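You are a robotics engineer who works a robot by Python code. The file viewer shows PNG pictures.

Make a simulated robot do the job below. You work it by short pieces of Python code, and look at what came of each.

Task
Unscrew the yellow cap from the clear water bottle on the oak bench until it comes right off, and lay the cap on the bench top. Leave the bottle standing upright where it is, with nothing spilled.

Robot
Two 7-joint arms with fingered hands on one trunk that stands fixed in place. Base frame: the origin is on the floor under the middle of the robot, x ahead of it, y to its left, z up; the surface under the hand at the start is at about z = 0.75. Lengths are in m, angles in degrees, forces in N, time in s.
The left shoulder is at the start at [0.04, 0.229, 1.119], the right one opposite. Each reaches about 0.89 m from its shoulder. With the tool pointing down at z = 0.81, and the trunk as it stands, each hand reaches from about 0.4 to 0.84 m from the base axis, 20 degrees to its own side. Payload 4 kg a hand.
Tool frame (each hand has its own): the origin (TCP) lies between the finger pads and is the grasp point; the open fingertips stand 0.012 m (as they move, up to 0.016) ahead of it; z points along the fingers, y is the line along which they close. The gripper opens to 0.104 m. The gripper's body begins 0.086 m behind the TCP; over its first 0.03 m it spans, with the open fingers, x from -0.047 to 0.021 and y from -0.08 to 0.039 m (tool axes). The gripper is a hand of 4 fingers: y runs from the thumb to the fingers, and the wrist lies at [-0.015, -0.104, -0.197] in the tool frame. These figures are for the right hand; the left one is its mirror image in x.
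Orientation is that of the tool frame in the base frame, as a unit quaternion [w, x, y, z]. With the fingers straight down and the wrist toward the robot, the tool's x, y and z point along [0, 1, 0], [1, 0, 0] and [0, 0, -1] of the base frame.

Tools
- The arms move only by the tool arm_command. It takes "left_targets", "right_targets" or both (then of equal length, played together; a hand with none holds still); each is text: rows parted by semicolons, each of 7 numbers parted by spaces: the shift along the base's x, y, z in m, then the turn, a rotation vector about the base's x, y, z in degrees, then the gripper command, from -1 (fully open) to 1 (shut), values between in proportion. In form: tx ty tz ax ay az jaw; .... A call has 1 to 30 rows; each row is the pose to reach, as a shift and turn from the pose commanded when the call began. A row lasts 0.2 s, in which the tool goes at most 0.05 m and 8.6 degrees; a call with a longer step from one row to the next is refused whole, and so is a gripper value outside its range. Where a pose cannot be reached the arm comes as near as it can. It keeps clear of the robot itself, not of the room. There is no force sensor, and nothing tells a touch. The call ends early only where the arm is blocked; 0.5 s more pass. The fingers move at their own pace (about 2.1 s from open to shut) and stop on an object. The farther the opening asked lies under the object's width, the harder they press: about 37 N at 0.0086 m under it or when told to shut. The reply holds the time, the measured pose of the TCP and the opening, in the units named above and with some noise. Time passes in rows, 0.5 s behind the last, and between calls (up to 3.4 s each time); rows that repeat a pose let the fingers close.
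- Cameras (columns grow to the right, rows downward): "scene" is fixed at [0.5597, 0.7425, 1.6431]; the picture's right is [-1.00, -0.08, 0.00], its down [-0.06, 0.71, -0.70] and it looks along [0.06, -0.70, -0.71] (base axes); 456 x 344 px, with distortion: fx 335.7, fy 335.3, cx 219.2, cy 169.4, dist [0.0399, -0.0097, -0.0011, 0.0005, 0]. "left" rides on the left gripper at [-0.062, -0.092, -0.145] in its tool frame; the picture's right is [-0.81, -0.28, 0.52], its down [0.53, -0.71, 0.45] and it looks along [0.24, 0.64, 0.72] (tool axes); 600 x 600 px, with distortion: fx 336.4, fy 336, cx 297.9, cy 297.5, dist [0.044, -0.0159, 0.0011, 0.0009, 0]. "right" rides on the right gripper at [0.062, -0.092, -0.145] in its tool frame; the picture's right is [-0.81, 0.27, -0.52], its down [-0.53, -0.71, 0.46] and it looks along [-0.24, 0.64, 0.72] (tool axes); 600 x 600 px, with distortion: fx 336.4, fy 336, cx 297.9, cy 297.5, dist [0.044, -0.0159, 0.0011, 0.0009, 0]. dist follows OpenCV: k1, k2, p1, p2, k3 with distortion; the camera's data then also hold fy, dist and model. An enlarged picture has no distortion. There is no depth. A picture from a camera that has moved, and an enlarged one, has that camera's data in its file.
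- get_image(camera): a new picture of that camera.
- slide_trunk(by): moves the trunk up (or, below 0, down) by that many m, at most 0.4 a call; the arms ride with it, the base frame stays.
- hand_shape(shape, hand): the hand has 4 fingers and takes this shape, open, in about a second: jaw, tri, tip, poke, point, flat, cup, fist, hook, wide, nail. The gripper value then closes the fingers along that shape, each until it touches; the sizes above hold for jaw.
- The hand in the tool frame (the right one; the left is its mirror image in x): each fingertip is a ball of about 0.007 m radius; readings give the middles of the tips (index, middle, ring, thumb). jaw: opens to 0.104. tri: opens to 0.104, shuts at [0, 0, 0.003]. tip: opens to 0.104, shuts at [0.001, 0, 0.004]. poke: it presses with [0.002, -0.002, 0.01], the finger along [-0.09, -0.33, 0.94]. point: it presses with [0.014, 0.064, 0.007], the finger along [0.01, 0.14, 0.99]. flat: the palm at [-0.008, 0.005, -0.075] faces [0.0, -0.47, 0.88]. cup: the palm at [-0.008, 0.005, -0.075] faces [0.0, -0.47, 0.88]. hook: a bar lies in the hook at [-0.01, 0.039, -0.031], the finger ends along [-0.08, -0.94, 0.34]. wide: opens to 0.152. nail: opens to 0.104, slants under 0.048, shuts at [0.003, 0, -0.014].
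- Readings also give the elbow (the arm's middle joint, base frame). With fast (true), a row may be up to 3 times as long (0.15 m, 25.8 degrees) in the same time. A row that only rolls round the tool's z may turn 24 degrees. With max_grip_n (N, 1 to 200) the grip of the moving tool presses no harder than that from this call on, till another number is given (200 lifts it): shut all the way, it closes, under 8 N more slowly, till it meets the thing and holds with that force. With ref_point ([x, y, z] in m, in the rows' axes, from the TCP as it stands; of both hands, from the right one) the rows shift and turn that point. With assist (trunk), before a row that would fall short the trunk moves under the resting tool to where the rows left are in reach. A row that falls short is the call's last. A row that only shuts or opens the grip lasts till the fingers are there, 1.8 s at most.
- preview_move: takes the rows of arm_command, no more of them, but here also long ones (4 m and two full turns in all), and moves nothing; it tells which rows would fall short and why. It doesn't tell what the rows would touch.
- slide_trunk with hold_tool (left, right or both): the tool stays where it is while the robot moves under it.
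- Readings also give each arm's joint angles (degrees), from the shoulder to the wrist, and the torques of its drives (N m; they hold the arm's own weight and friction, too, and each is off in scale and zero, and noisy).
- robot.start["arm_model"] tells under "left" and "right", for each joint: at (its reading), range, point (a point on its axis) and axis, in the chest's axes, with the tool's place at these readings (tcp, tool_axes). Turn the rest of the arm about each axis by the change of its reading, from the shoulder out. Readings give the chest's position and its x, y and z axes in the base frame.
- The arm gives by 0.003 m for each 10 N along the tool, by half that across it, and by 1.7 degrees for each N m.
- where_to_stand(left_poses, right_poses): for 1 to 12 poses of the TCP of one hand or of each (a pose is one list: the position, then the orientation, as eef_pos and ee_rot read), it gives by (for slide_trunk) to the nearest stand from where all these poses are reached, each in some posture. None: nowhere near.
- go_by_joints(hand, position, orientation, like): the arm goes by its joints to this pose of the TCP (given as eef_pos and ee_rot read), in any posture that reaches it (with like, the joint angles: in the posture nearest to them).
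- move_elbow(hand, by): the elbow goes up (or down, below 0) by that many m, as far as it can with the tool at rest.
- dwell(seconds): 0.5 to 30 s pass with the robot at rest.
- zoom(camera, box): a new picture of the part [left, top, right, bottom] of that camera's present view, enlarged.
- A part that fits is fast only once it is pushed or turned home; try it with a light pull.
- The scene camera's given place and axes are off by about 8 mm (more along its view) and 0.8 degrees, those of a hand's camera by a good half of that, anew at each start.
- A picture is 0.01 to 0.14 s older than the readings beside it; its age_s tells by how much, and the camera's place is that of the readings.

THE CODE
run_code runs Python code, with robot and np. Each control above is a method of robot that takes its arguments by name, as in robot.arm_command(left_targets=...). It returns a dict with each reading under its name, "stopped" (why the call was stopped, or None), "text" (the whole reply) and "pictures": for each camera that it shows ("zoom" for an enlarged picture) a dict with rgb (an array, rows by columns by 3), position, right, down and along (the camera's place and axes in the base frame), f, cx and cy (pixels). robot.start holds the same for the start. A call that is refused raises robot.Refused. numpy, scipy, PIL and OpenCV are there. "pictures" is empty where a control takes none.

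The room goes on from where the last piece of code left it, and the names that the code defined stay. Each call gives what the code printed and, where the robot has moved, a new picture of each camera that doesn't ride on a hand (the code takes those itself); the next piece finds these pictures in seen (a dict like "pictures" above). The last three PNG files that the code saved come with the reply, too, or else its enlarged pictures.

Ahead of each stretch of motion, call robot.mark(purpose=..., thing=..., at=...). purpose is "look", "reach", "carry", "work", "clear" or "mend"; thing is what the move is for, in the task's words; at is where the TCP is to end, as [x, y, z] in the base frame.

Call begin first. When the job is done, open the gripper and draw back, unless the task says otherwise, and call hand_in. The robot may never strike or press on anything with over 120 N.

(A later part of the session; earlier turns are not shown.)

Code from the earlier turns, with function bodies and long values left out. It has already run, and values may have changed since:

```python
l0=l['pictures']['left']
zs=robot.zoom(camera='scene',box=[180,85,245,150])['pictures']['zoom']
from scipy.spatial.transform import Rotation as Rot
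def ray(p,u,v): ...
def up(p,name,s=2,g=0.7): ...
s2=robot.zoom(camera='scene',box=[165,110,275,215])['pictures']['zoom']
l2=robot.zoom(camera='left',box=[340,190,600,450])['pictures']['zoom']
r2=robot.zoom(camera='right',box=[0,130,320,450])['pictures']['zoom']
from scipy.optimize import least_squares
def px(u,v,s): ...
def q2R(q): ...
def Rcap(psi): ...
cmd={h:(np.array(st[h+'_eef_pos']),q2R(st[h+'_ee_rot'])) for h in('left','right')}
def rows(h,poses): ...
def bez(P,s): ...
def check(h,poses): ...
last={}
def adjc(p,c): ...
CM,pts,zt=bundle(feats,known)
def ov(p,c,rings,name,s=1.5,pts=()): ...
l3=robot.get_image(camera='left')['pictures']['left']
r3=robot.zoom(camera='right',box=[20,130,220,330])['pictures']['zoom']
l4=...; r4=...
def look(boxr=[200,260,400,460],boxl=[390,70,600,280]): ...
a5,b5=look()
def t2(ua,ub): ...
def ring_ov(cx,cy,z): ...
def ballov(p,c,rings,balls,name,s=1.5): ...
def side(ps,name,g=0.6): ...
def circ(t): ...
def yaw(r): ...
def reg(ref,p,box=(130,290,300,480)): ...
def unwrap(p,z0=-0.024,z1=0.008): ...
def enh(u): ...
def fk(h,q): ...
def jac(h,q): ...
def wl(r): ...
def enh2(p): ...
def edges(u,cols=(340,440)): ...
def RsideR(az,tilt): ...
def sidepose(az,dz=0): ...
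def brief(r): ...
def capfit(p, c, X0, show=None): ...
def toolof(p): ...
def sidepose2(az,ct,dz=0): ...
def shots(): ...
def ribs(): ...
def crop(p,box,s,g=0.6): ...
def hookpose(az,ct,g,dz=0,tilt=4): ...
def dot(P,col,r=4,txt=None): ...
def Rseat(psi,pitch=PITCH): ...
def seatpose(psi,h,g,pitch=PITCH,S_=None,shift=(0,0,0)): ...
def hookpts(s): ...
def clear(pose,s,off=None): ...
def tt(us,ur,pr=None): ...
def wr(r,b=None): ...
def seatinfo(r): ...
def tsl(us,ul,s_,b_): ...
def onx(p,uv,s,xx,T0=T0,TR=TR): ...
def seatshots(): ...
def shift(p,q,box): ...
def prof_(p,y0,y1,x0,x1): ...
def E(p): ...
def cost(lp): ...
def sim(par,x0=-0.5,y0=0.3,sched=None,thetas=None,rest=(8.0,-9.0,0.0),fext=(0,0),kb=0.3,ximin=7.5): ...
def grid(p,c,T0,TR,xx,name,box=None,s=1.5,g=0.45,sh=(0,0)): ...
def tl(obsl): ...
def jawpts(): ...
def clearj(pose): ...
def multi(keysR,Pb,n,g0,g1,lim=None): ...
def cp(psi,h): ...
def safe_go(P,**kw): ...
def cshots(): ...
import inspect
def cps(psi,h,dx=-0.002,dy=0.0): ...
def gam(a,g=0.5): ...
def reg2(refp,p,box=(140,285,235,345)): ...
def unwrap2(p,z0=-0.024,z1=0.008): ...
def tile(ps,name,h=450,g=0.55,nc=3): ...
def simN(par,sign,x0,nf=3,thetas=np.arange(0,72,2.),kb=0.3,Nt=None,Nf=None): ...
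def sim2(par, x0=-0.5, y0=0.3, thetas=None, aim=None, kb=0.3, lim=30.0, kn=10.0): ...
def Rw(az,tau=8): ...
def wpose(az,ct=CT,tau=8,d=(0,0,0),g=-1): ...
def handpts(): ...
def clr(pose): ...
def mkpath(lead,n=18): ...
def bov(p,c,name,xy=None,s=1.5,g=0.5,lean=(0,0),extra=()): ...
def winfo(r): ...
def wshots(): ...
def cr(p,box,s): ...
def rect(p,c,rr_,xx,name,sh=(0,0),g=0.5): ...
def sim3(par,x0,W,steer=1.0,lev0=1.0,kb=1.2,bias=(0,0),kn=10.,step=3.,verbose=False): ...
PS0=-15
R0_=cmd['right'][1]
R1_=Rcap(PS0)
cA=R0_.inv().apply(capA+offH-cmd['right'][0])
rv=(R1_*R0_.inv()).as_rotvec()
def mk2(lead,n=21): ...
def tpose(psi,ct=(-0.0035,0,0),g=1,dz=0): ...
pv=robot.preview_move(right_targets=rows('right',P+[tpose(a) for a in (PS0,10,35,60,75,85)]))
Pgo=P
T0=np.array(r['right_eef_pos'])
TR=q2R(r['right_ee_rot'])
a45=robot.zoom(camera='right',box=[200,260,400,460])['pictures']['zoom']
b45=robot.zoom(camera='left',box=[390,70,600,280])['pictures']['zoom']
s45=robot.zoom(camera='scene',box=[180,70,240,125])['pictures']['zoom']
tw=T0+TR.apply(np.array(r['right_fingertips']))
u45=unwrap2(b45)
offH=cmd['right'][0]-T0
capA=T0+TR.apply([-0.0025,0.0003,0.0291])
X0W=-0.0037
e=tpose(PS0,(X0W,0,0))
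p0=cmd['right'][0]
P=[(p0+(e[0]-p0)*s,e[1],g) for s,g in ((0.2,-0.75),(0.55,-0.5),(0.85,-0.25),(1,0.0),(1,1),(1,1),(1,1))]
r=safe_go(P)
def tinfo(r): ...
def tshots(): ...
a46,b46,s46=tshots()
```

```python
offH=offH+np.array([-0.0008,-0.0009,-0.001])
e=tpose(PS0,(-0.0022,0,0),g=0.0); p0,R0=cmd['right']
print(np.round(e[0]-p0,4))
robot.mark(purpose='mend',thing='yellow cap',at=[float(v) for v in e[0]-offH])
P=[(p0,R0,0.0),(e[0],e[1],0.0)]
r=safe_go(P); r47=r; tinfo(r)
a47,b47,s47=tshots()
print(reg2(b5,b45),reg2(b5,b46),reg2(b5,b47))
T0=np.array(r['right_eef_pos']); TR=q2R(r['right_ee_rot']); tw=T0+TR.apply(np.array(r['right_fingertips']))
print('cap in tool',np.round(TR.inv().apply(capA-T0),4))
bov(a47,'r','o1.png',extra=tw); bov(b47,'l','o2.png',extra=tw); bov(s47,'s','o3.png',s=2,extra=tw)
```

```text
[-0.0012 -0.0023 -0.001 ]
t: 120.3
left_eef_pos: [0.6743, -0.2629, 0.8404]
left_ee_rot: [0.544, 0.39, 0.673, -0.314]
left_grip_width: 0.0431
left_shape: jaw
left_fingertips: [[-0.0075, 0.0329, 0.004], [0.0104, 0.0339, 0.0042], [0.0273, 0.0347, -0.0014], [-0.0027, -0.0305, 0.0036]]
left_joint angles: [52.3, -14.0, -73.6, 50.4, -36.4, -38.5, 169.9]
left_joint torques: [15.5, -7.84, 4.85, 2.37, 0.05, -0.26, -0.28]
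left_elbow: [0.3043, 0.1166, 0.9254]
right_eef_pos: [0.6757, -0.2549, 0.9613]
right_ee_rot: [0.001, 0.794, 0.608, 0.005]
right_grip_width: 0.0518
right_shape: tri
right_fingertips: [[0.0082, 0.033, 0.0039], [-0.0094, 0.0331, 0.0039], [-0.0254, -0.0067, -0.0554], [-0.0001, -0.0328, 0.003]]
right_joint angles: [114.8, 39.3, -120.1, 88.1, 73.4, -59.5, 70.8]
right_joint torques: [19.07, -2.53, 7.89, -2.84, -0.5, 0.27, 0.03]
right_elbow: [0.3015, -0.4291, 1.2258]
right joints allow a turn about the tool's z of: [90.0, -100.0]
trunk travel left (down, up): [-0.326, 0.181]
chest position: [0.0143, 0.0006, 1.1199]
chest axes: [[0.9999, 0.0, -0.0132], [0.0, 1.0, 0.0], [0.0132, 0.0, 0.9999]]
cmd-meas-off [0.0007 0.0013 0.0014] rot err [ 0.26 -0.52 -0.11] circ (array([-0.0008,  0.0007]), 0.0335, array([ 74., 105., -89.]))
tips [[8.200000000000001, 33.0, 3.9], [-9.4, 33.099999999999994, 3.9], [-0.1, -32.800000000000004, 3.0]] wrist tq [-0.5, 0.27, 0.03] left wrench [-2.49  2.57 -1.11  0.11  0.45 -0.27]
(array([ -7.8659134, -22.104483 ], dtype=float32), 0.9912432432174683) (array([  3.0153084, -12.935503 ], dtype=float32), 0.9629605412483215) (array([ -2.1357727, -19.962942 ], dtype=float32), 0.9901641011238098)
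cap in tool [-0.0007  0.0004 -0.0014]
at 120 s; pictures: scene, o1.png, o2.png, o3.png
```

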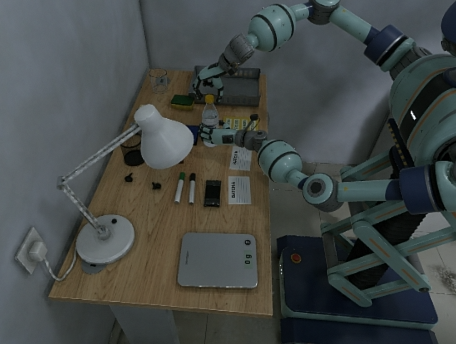

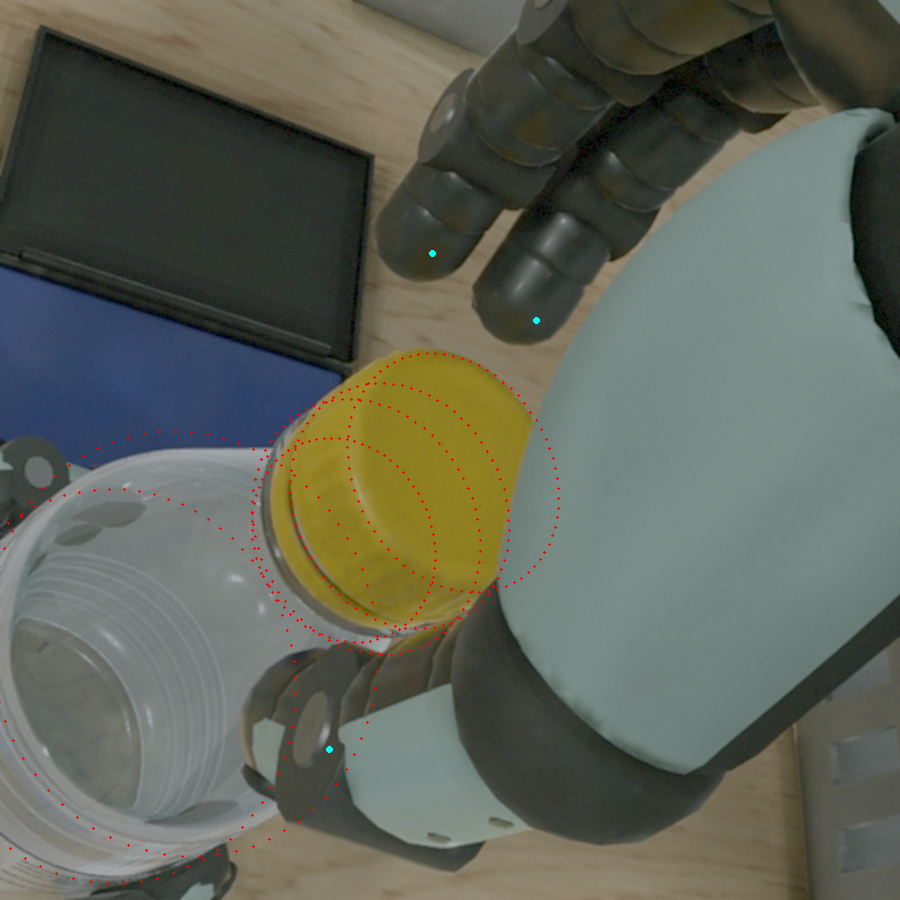

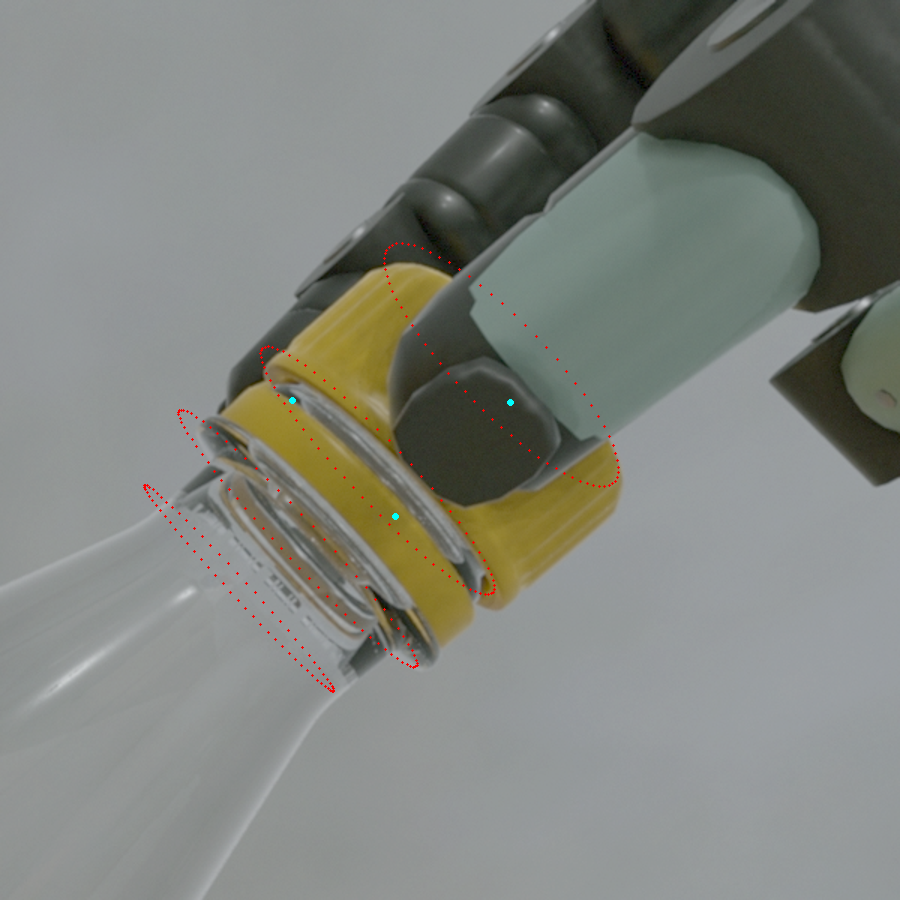

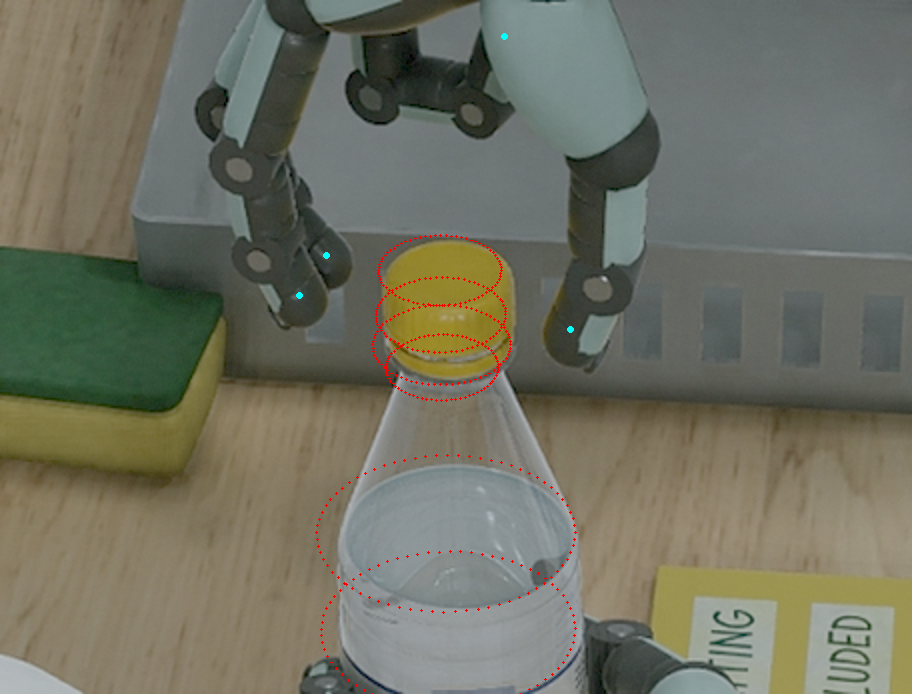

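```python
p0,R0=cmd['right']; p1=p0+[0,0,0.0015]
robot.mark(purpose='reach',thing='yellow cap',at=[float(v) for v in p1-offH])
r=safe_go([(p1,R0,0.25),(p1,R0,1),(p1,R0,1),(p1,R0,1)]); r48=r; tinfo(r)
a48,b48,s48=tshots(); print(reg2(b5,b48))
```

```text
t: 122.4
left_eef_pos: [0.6743, -0.2628, 0.8404]
left_ee_rot: [0.544, 0.39, 0.673, -0.314]
left_grip_width: 0.043
left_shape: jaw
left_fingertips: [[-0.0075, 0.0329, 0.004], [0.0104, 0.0339, 0.0042], [0.0273, 0.0347, -0.0014], [-0.0027, -0.0305, 0.0036]]
left_joint angles: [52.3, -14.0, -73.6, 50.4, -36.5, -38.5, 169.9]
left_joint torques: [15.73, -8.05, 4.85, 2.42, 0.13, -0.22, -0.3]
left_elbow: [0.3034, 0.1177, 0.9245]
right_eef_pos: [0.6774, -0.2548, 0.9642]
right_ee_rot: [0.001, 0.794, 0.608, 0.005]
right_grip_width: 0.0217
right_shape: tri
right_fingertips: [[0.0092, 0.0149, 0.0045], [-0.0094, 0.0183, 0.0038], [-0.0252, -0.0071, -0.0603], [-0.0003, -0.0203, 0.003]]
right_joint angles: [114.9, 39.4, -120.0, 88.1, 73.5, -59.6, 70.6]
right_joint torques: [19.59, -2.67, 7.17, -2.67, -0.54, 0.28, 0.16]
right_elbow: [0.3024, -0.4263, 1.226]
right joints allow a turn about the tool's z of: [90.0, -100.0]
trunk travel left (down, up): [-0.326, 0.181]
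chest position: [0.0143, 0.0007, 1.1199]
chest axes: [[0.9999, 0.0, -0.0132], [0.0, 1.0, -0.0001], [0.0132, 0.0001, 0.9999]]
cmd-meas-off [-0.001   0.0012 -0.    ] rot err [ 0.26 -0.52 -0.11] circ (array([-0.0032, -0.0006]), 0.0199, array([ 51., 108., -81.]))
tips [[9.2, 14.9, 4.5], [-9.4, 18.3, 3.8], [-0.3, -20.299999999999997, 3.0]] wrist tq [-0.54, 0.28, 0.16] left wrench [-2.06  2.02 -0.69  0.25  0.67 -0.26]
(array([ -2.0812378, -19.897062 ], dtype=float32), 0.9925003051757812)
at 122 s; pictures: scene, o1.png, o2.png, o3.png
```

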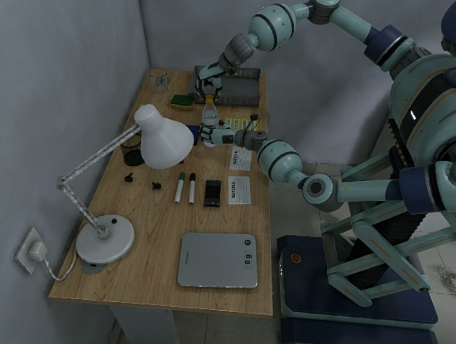

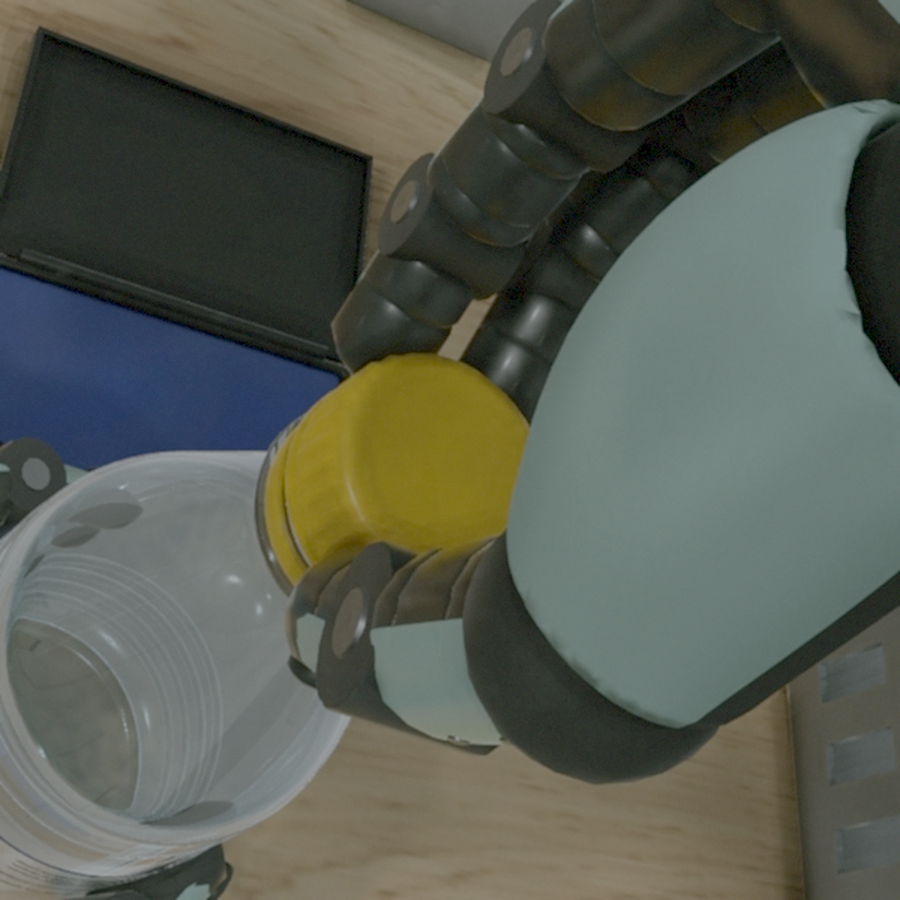

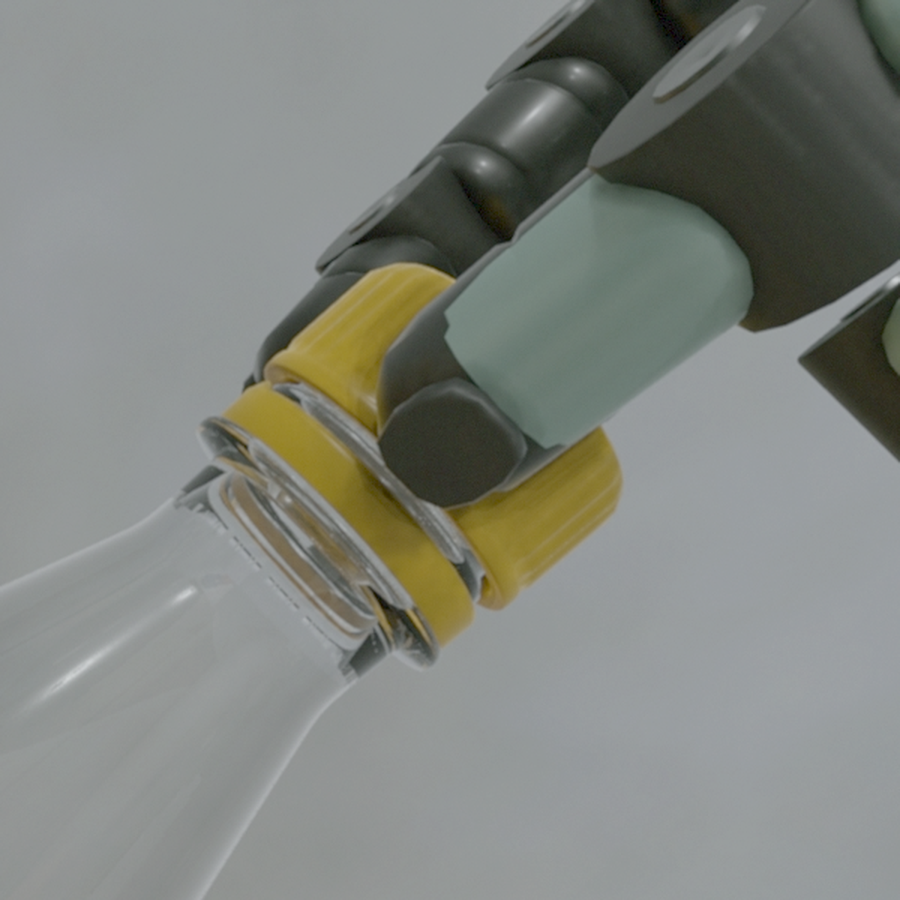

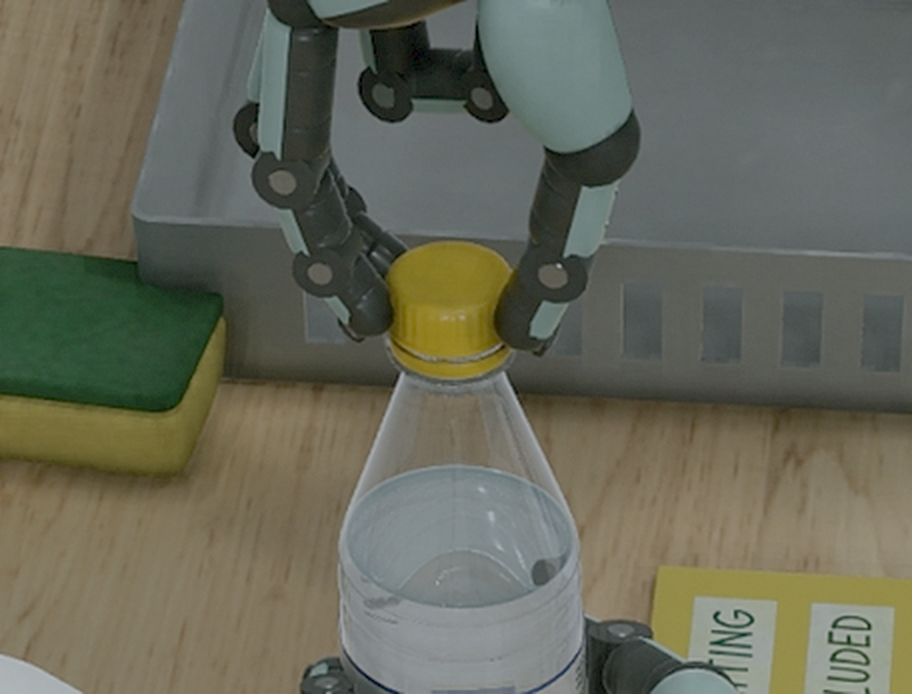

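```python
p0,R0=cmd['right']; c0=np.array([-0.0032,-0.0006,0]); capC=p0+R0.apply(c0)
def wind(th,g=1,dz=0):
    R=Rot.from_euler('z',th,degrees=True)*R0; c=c0+np.array([0.0078,-0.001,0])*np.sin(np.radians(min(th,90))); return (capC+[0,0,dz]-R.apply(c),R,g)
P=[wind(t) for t in (6,14,22.3,30.6,38.9,47.2,55.5,63.8,72.1,80.4,88)]
print(check('right',P))
robot.mark(purpose='work',thing='yellow cap',at=[float(v) for v in P[-1][0]-offH])
r=safe_go(P); r49=r; tinfo(r)
a49,b49,s49=tshots(); print(reg2(b5,b49))
```

```text
(np.float64(0.001), np.float64(8.3))
t: 125.3
left_eef_pos: [0.6736, -0.2665, 0.8423]
left_ee_rot: [0.545, 0.394, 0.672, -0.311]
left_grip_width: 0.0433
left_shape: jaw
left_fingertips: [[-0.005, 0.032, 0.0035], [0.0104, 0.0339, 0.0035], [0.0273, 0.0347, -0.0014], [-0.0032, -0.0302, 0.0026]]
left_joint angles: [52.8, -14.5, -74.3, 49.5, -36.5, -38.4, 170.3]
left_joint torques: [14.94, -4.76, 5.71, 0.87, 0.52, -1.16, -0.05]
left_elbow: [0.3036, 0.1142, 0.9291]
right_eef_pos: [0.6807, -0.2547, 0.9669]
right_ee_rot: [-0.001, 0.145, 0.989, 0.008]
right_grip_width: 0.0
right_shape: tri
right_fingertips: [[0.0105, 0.0088, 0.0053], [-0.0093, 0.014, 0.0038], [-0.0252, -0.0073, -0.0561], [0.0015, 0.0007, 0.0021]]
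right_joint angles: [95.6, 35.7, -92.0, 48.9, 126.0, -75.1, -63.5]
right_joint torques: [18.45, 2.15, 3.61, -1.74, -0.74, -0.12, -0.14]
right_elbow: [0.3354, -0.4064, 1.147]
right joints allow a turn about the tool's z of: [180.0, -10.0]
trunk travel left (down, up): [-0.326, 0.181]
chest position: [0.0138, -0.0006, 1.119]
chest axes: [[0.9999, 0.0, -0.013], [0.0, 1.0, -0.0001], [0.013, 0.0001, 0.9999]]
cmd-meas-off [-0.0008 -0.0017 -0.0027] rot err [ 0.92 -0.02  0.32] circ (array([0.0005, 0.0109]), 0.0102, array([-12., 162., -84.]))
tips [[10.5, 8.8, 5.3], [-9.299999999999999, 14.0, 3.8], [1.5, 0.7, 2.1]] wrist tq [-0.74, -0.12, -0.14] left wrench [-3.17  7.72 -0.89  0.12  0.96 -0.23]
Traceback (most recent call last):
  File "code97", line 8, in <module>
    a49,b49,s49=tshots(); print(reg2(b5,b49))
                                ~~~~^^^^^^^^
  File "code68", line 5, in reg2
    x,y=loc; dx=0.5*(m[y,x-1]-m[y,x+1])/(m[y,x-1]-2*m[y,x]+m[y,x+1]); dy=0.5*(m[y-1,x]-m[y+1,x])/(m[y-1,x]-2*m[y,x]+m[y+1,x])
                              ~^^^^^^^
IndexError: index 81 is out of bounds for axis 1 with size 81
at 125 s; pictures: scene, o1.png, o2.png, o3.png
```

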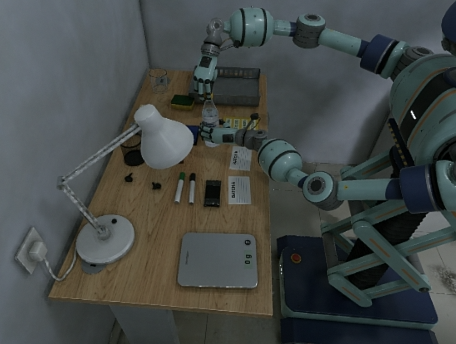

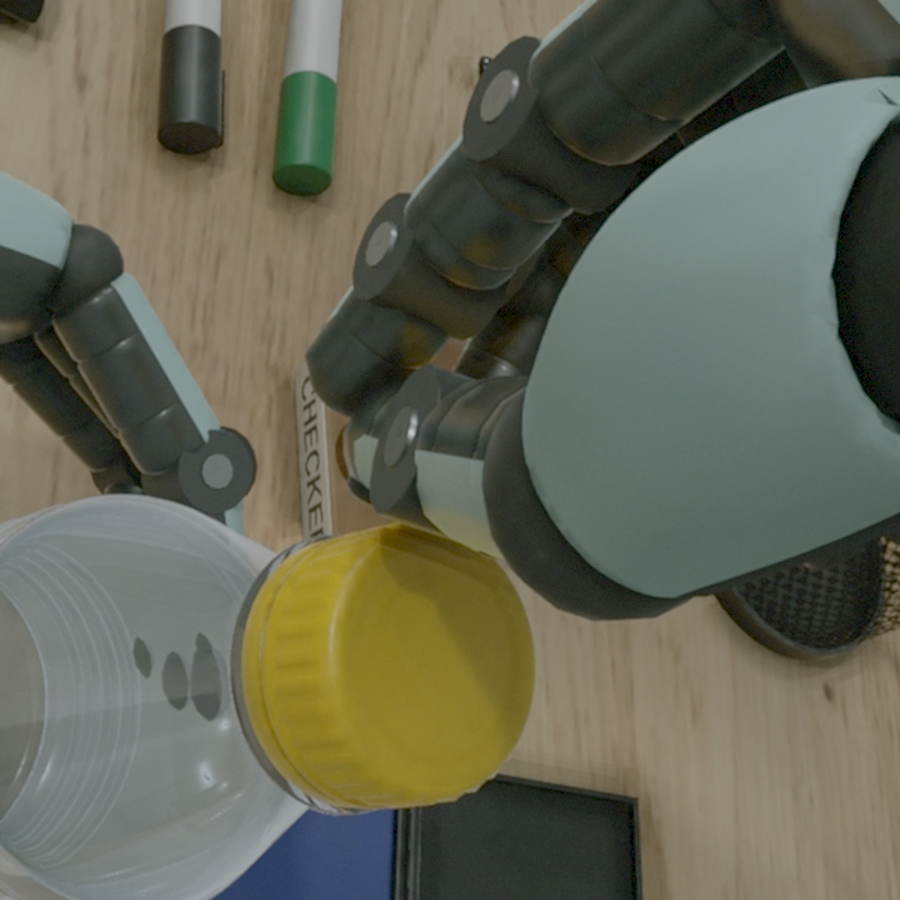

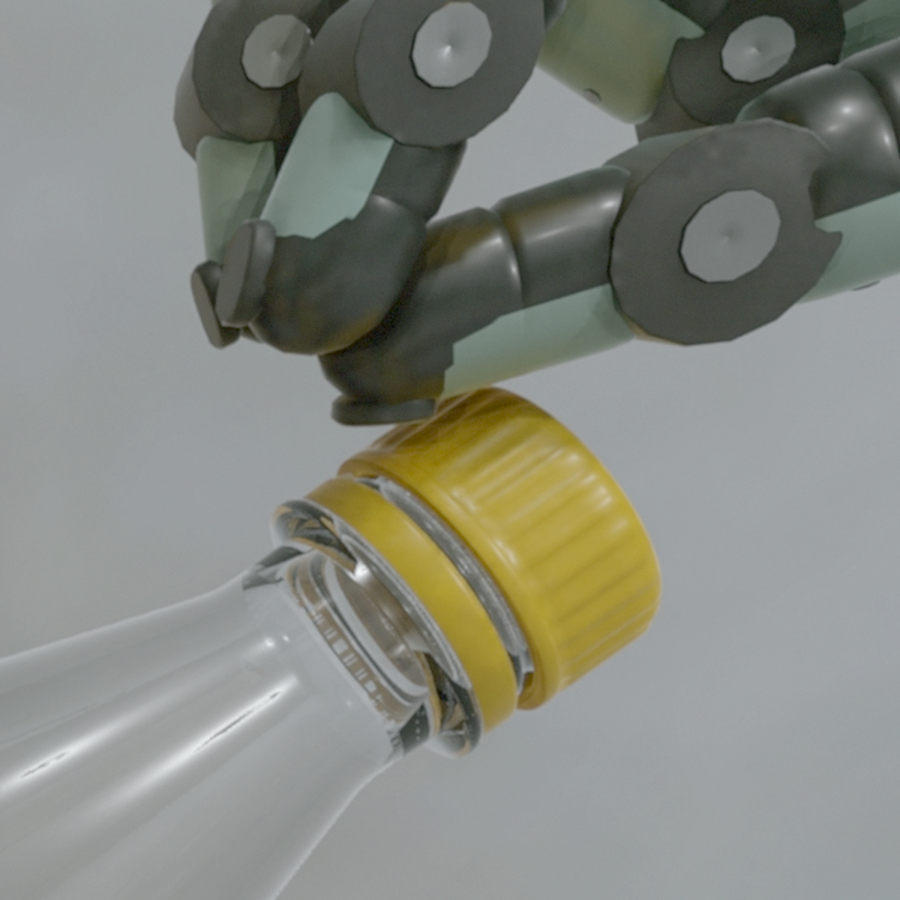

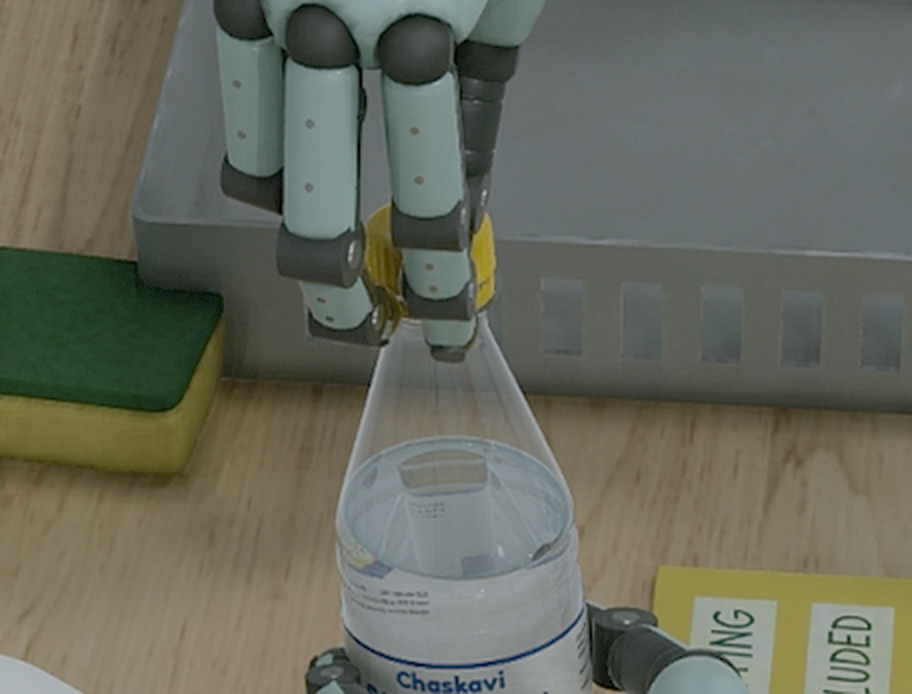

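```python
p0,R0=cmd['right']; yv=R0.apply([0,1,0]); print(yv)
robot.mark(purpose='mend',thing='clear water bottle',at=[float(v) for v in p0+yv*0.03+[0,0,0.02]-offH])
P=[(p0+yv*d+[0,0,z],R0,1) for d,z in ((0.006,0),(0.014,0),(0.022,0.001),(0.028,0.006),(0.03,0.02))]
r=safe_go(P); r50=r; tinfo(r)
a50,b50,s50=tshots()
try: print(reg2(b5,b50))
except Exception as ex: print(ex)
s50w=robot.zoom(camera='scene',box=[175,85,245,160])['pictures']['zoom']; up(s50w,'o3.png',2,0.55)
```

```text
[0.2923717  0.95630476 0.        ]
t: 126.8
left_eef_pos: [0.6736, -0.2625, 0.8396]
left_ee_rot: [0.543, 0.388, 0.674, -0.316]
left_grip_width: 0.0391
left_shape: jaw
left_fingertips: [[-0.0036, 0.0264, 0.0018], [0.0102, 0.0284, 0.0033], [0.0276, 0.0306, -0.0007], [-0.0026, -0.0215, 0.0029]]
left_joint angles: [52.4, -14.0, -74.1, 50.1, -36.3, -38.5, 170.8]
left_joint torques: [18.29, -8.94, 6.13, 3.03, -0.76, -0.45, -0.3]
left_elbow: [0.3049, 0.117, 0.9245]
right_eef_pos: [0.6877, -0.2283, 0.982]
right_ee_rot: [-0.004, 0.148, 0.989, 0.003]
right_grip_width: 0.0
right_shape: tri
right_fingertips: [[0.0091, 0.0042, 0.0027], [-0.0086, 0.0075, 0.0009], [-0.0255, -0.0041, -0.0654], [0.0008, 0.0068, -0.0008]]
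right_joint angles: [96.7, 31.8, -91.0, 46.5, 124.7, -76.2, -60.8]
right_joint torques: [22.04, -0.6, 5.44, -0.57, 0.53, 0.24, 0.08]
right_elbow: [0.3453, -0.3841, 1.155]
right joints allow a turn about the tool's z of: [170.0, -10.0]
trunk travel left (down, up): [-0.326, 0.181]
chest position: [0.0152, 0.0006, 1.1209]
chest axes: [[0.9999, 0.0, -0.0137], [0.0, 1.0, 0.0001], [0.0137, -0.0001, 0.9999]]
cmd-meas-off [0.0009 0.0006 0.0022] rot err [ 0.41  0.4  -0.02] circ (array([-0.0068, -0.0321]), 0.0396, array([66., 93., 79.]))
tips [[9.1, 4.2, 2.7], [-8.6, 7.5, 0.9], [0.8, 6.8, -0.8]] wrist tq [0.53, 0.24, 0.08] left wrench [ 1.81 -0.95  1.   -0.   -0.25  0.12]
(array([ 36.24563 , -39.507484], dtype=float32), 0.8552749752998352)
at 127 s; pictures: scene, o1.png, o2.png, o3.png
```

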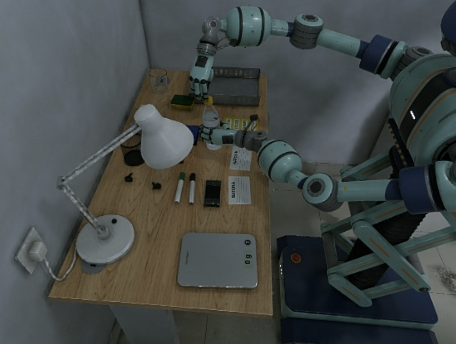

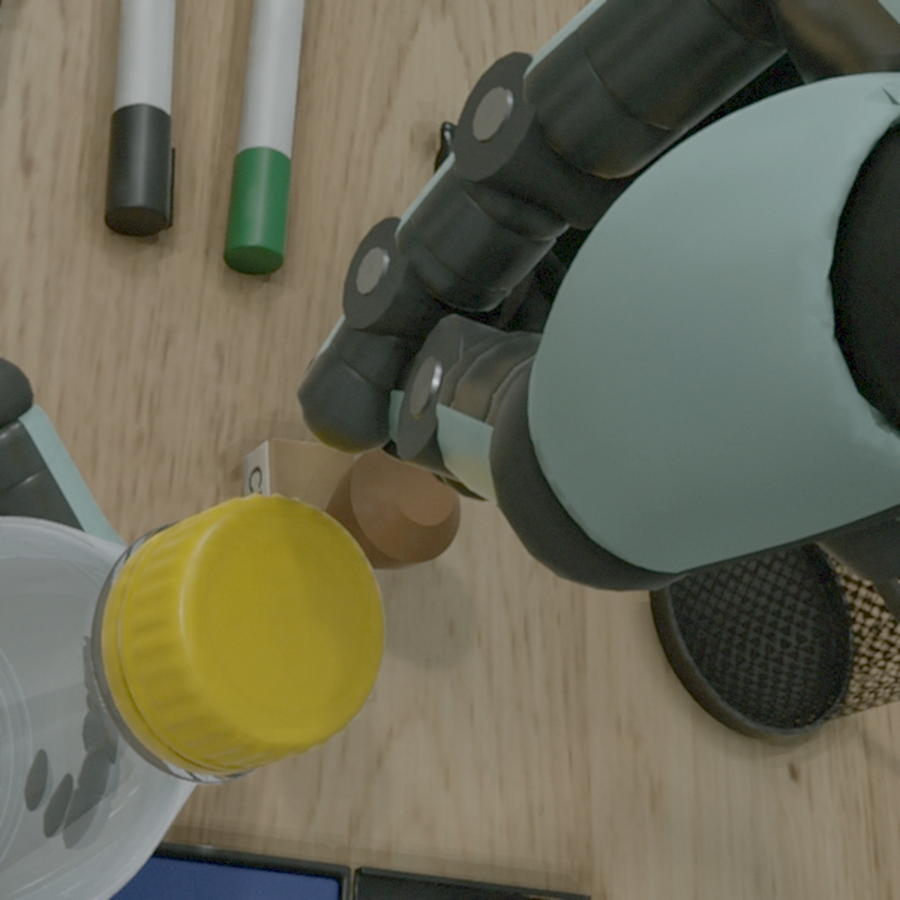

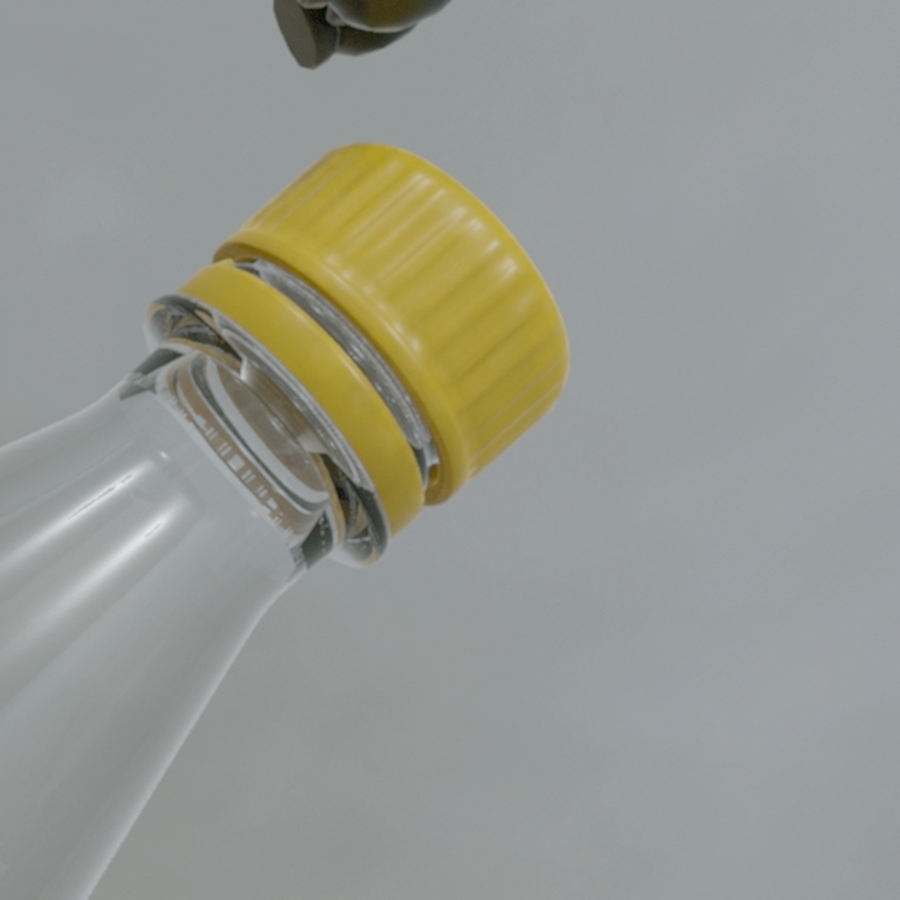

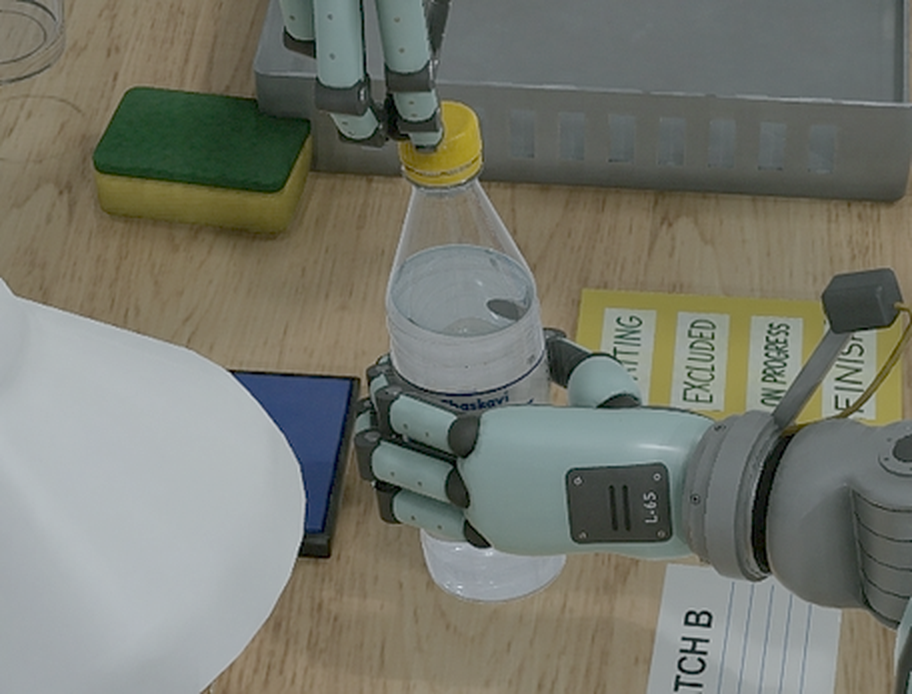

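```python
L50=robot.get_image(camera='left')['pictures']['left']; R50=robot.get_image(camera='right')['pictures']['right']
S50=robot.zoom(camera='scene',box=[185,90,240,158])['pictures']['zoom']
bov(L50,'l','o1.png',xy=(0.6755,-0.258)); bov(R50,'r','o2.png',xy=(0.6755,-0.258)); bov(S50,'s','o3.png',xy=(0.6755,-0.258),s=2.5)
print(S50['rgb'].shape)
```

```text
(347, 456, 3)
at 127 s; pictures: o1.png, o2.png, o3.png
```

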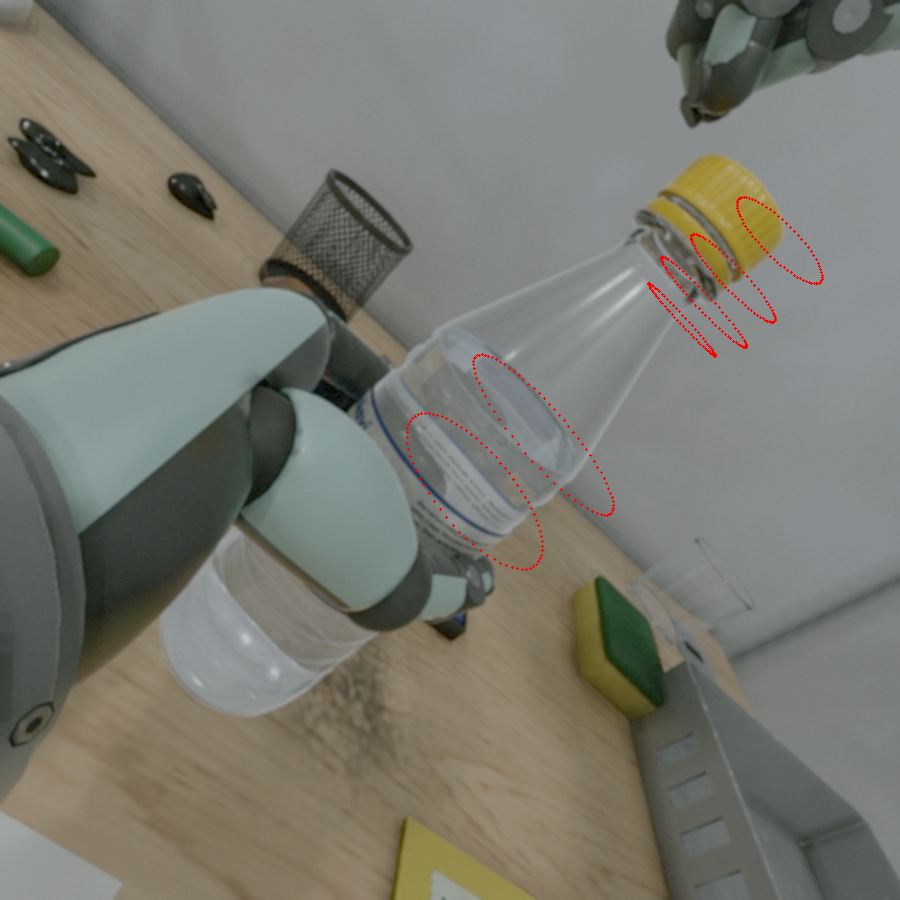

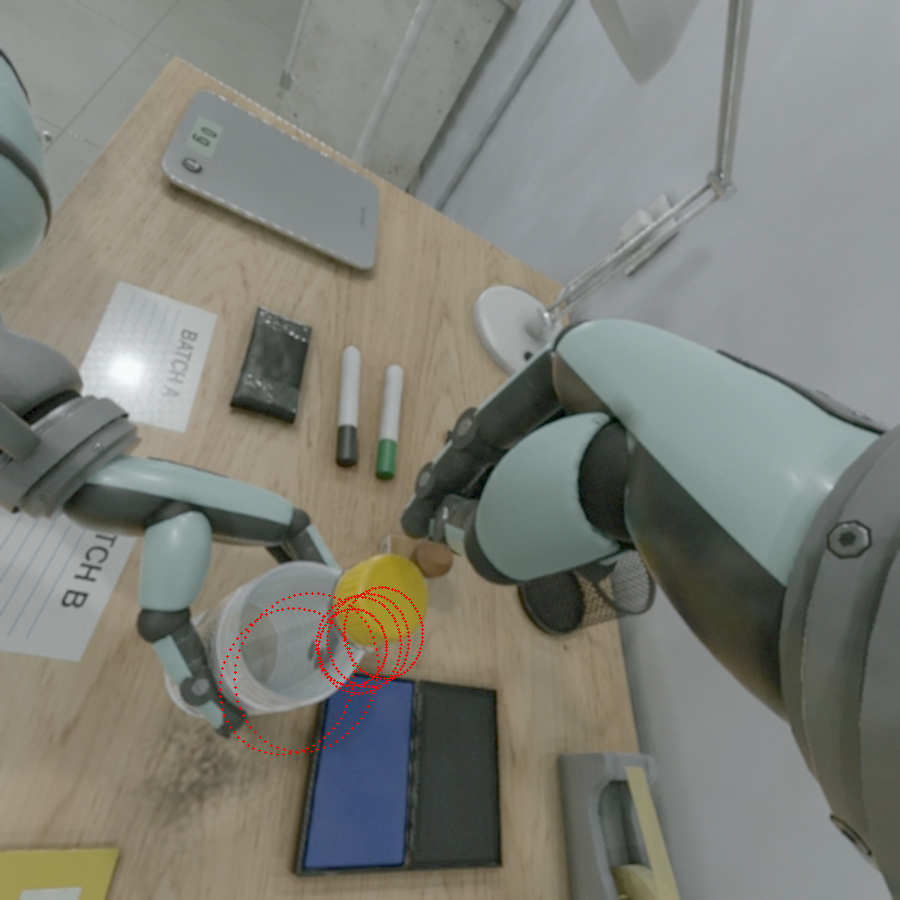

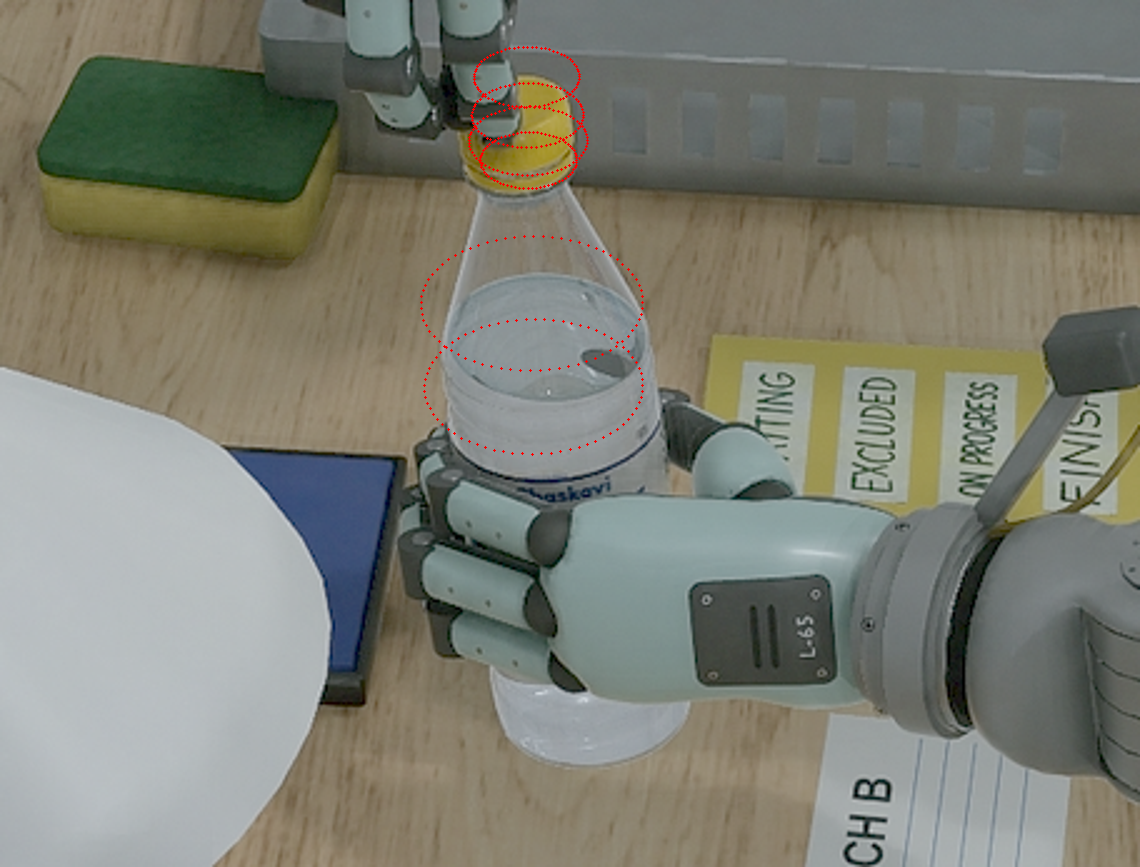

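```python
PZ=np.array([0,0.002,0.008,0.138,0.1865,0.192,0.204,0.2145,0.2165]); PR=np.array([0.022,0.027,0.030,0.030,0.0128,0.0128,0.0152,0.015,0.0135])
def bfit(obsl,x0,zfix=None):
    rays=[ray(adjc(p,CM[c]),*px(u,v,s)) for p,c,s,pts_ in obsl for u,v in pts_]
    def res_(x):
        b=np.array(x[:3]); a=np.array([x[3],x[4],1.]); a/=np.linalg.norm(a); out=[]
        for o,d in rays:
            t0=(b+0.1*a-o)@d; X=o+np.linspace(t0-0.16,t0+0.16,640)[:,None]*d-b; z=X@a; rr=np.linalg.norm(X-z[:,None]*a,axis=1)
            zc=np.clip(z,0,0.2165); dr=rr-np.interp(zc,PZ,PR); dz=np.abs(z-zc)
            sd=np.where(dz>0,np.hypot(np.maximum(dr,0),dz),np.maximum(dr,-np.minimum(z,0.2165-z)))
            out.append(sd.min()*1e3)
        return np.r_[out,(x[2]-0.75-0.026*np.hypot(x[3],x[4]))*300]
    so=least_squares(res_,x0,x_scale=[.001,.001,.001,.01,.01],diff_step=None); print(np.round(so.x,4),np.round(so.fun,1)); return so.x
ob=[(L50,'l',1.5,[(440,326),(620,243),(588,462),(675,318),(668,189),(697,161),(748,270),(776,246),(290,698),(370,638),(162,625),(180,680),(240,715),(752,171),(770,192)]),
    (S50,'s',2.5,[(478,200),(448,322),(568,190),(645,318),(496,707),(520,748),(580,766),(650,748),(688,710),(540,77)]),
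    (R50,'r',1.5,[(427,600),(388,554),(413,565),(300,562),(290,711),(166,668)])]
xb=bfit(ob,[0.65,-0.23,0.753,0.1,-0.08]); ab=np.array([xb[3],xb[4],1]); ab/=np.linalg.norm(ab)
print('lean',np.degrees(np.arccos(ab[2])),'cap top',xb[:3]+0.2165*ab)
TLp=np.array(r50['left_eef_pos']); TLR=q2R(r50['left_ee_rot'])
print('axis point at grip height in left tool',TLR.inv().apply(xb[:3]+ab*0.088-TLp),'axis',TLR.inv().apply(ab))
tile([l0,l2,l3,l4,r2,r3,r4,s2,zs],'o1.png',h=480)
```

```text
[ 0.6561 -0.2359  0.7517  0.1048 -0.0416] [ 1.   0.2  0.6 -0.9 -0.2  0.2 -0.9 -1.  -1.2 -0.4 -0.  -1.6 -0.7  0.2  0.  -0.2 -0.5 -0.5  0.1 -0.1  0.8 -0.  -0.2  1.4  0.6 -0.7 -0.4 -0.8  0.   3.5  2.1 -0.4]
lean 6.433496770164904 cap top [ 0.67865336 -0.2448321   0.9667872 ]
axis point at grip height in left tool [ 0.0055329   0.00424741 -0.02342922] axis [-0.9902526   0.06507517 -0.12314628]
at 127 s; pictures: o1.png
```

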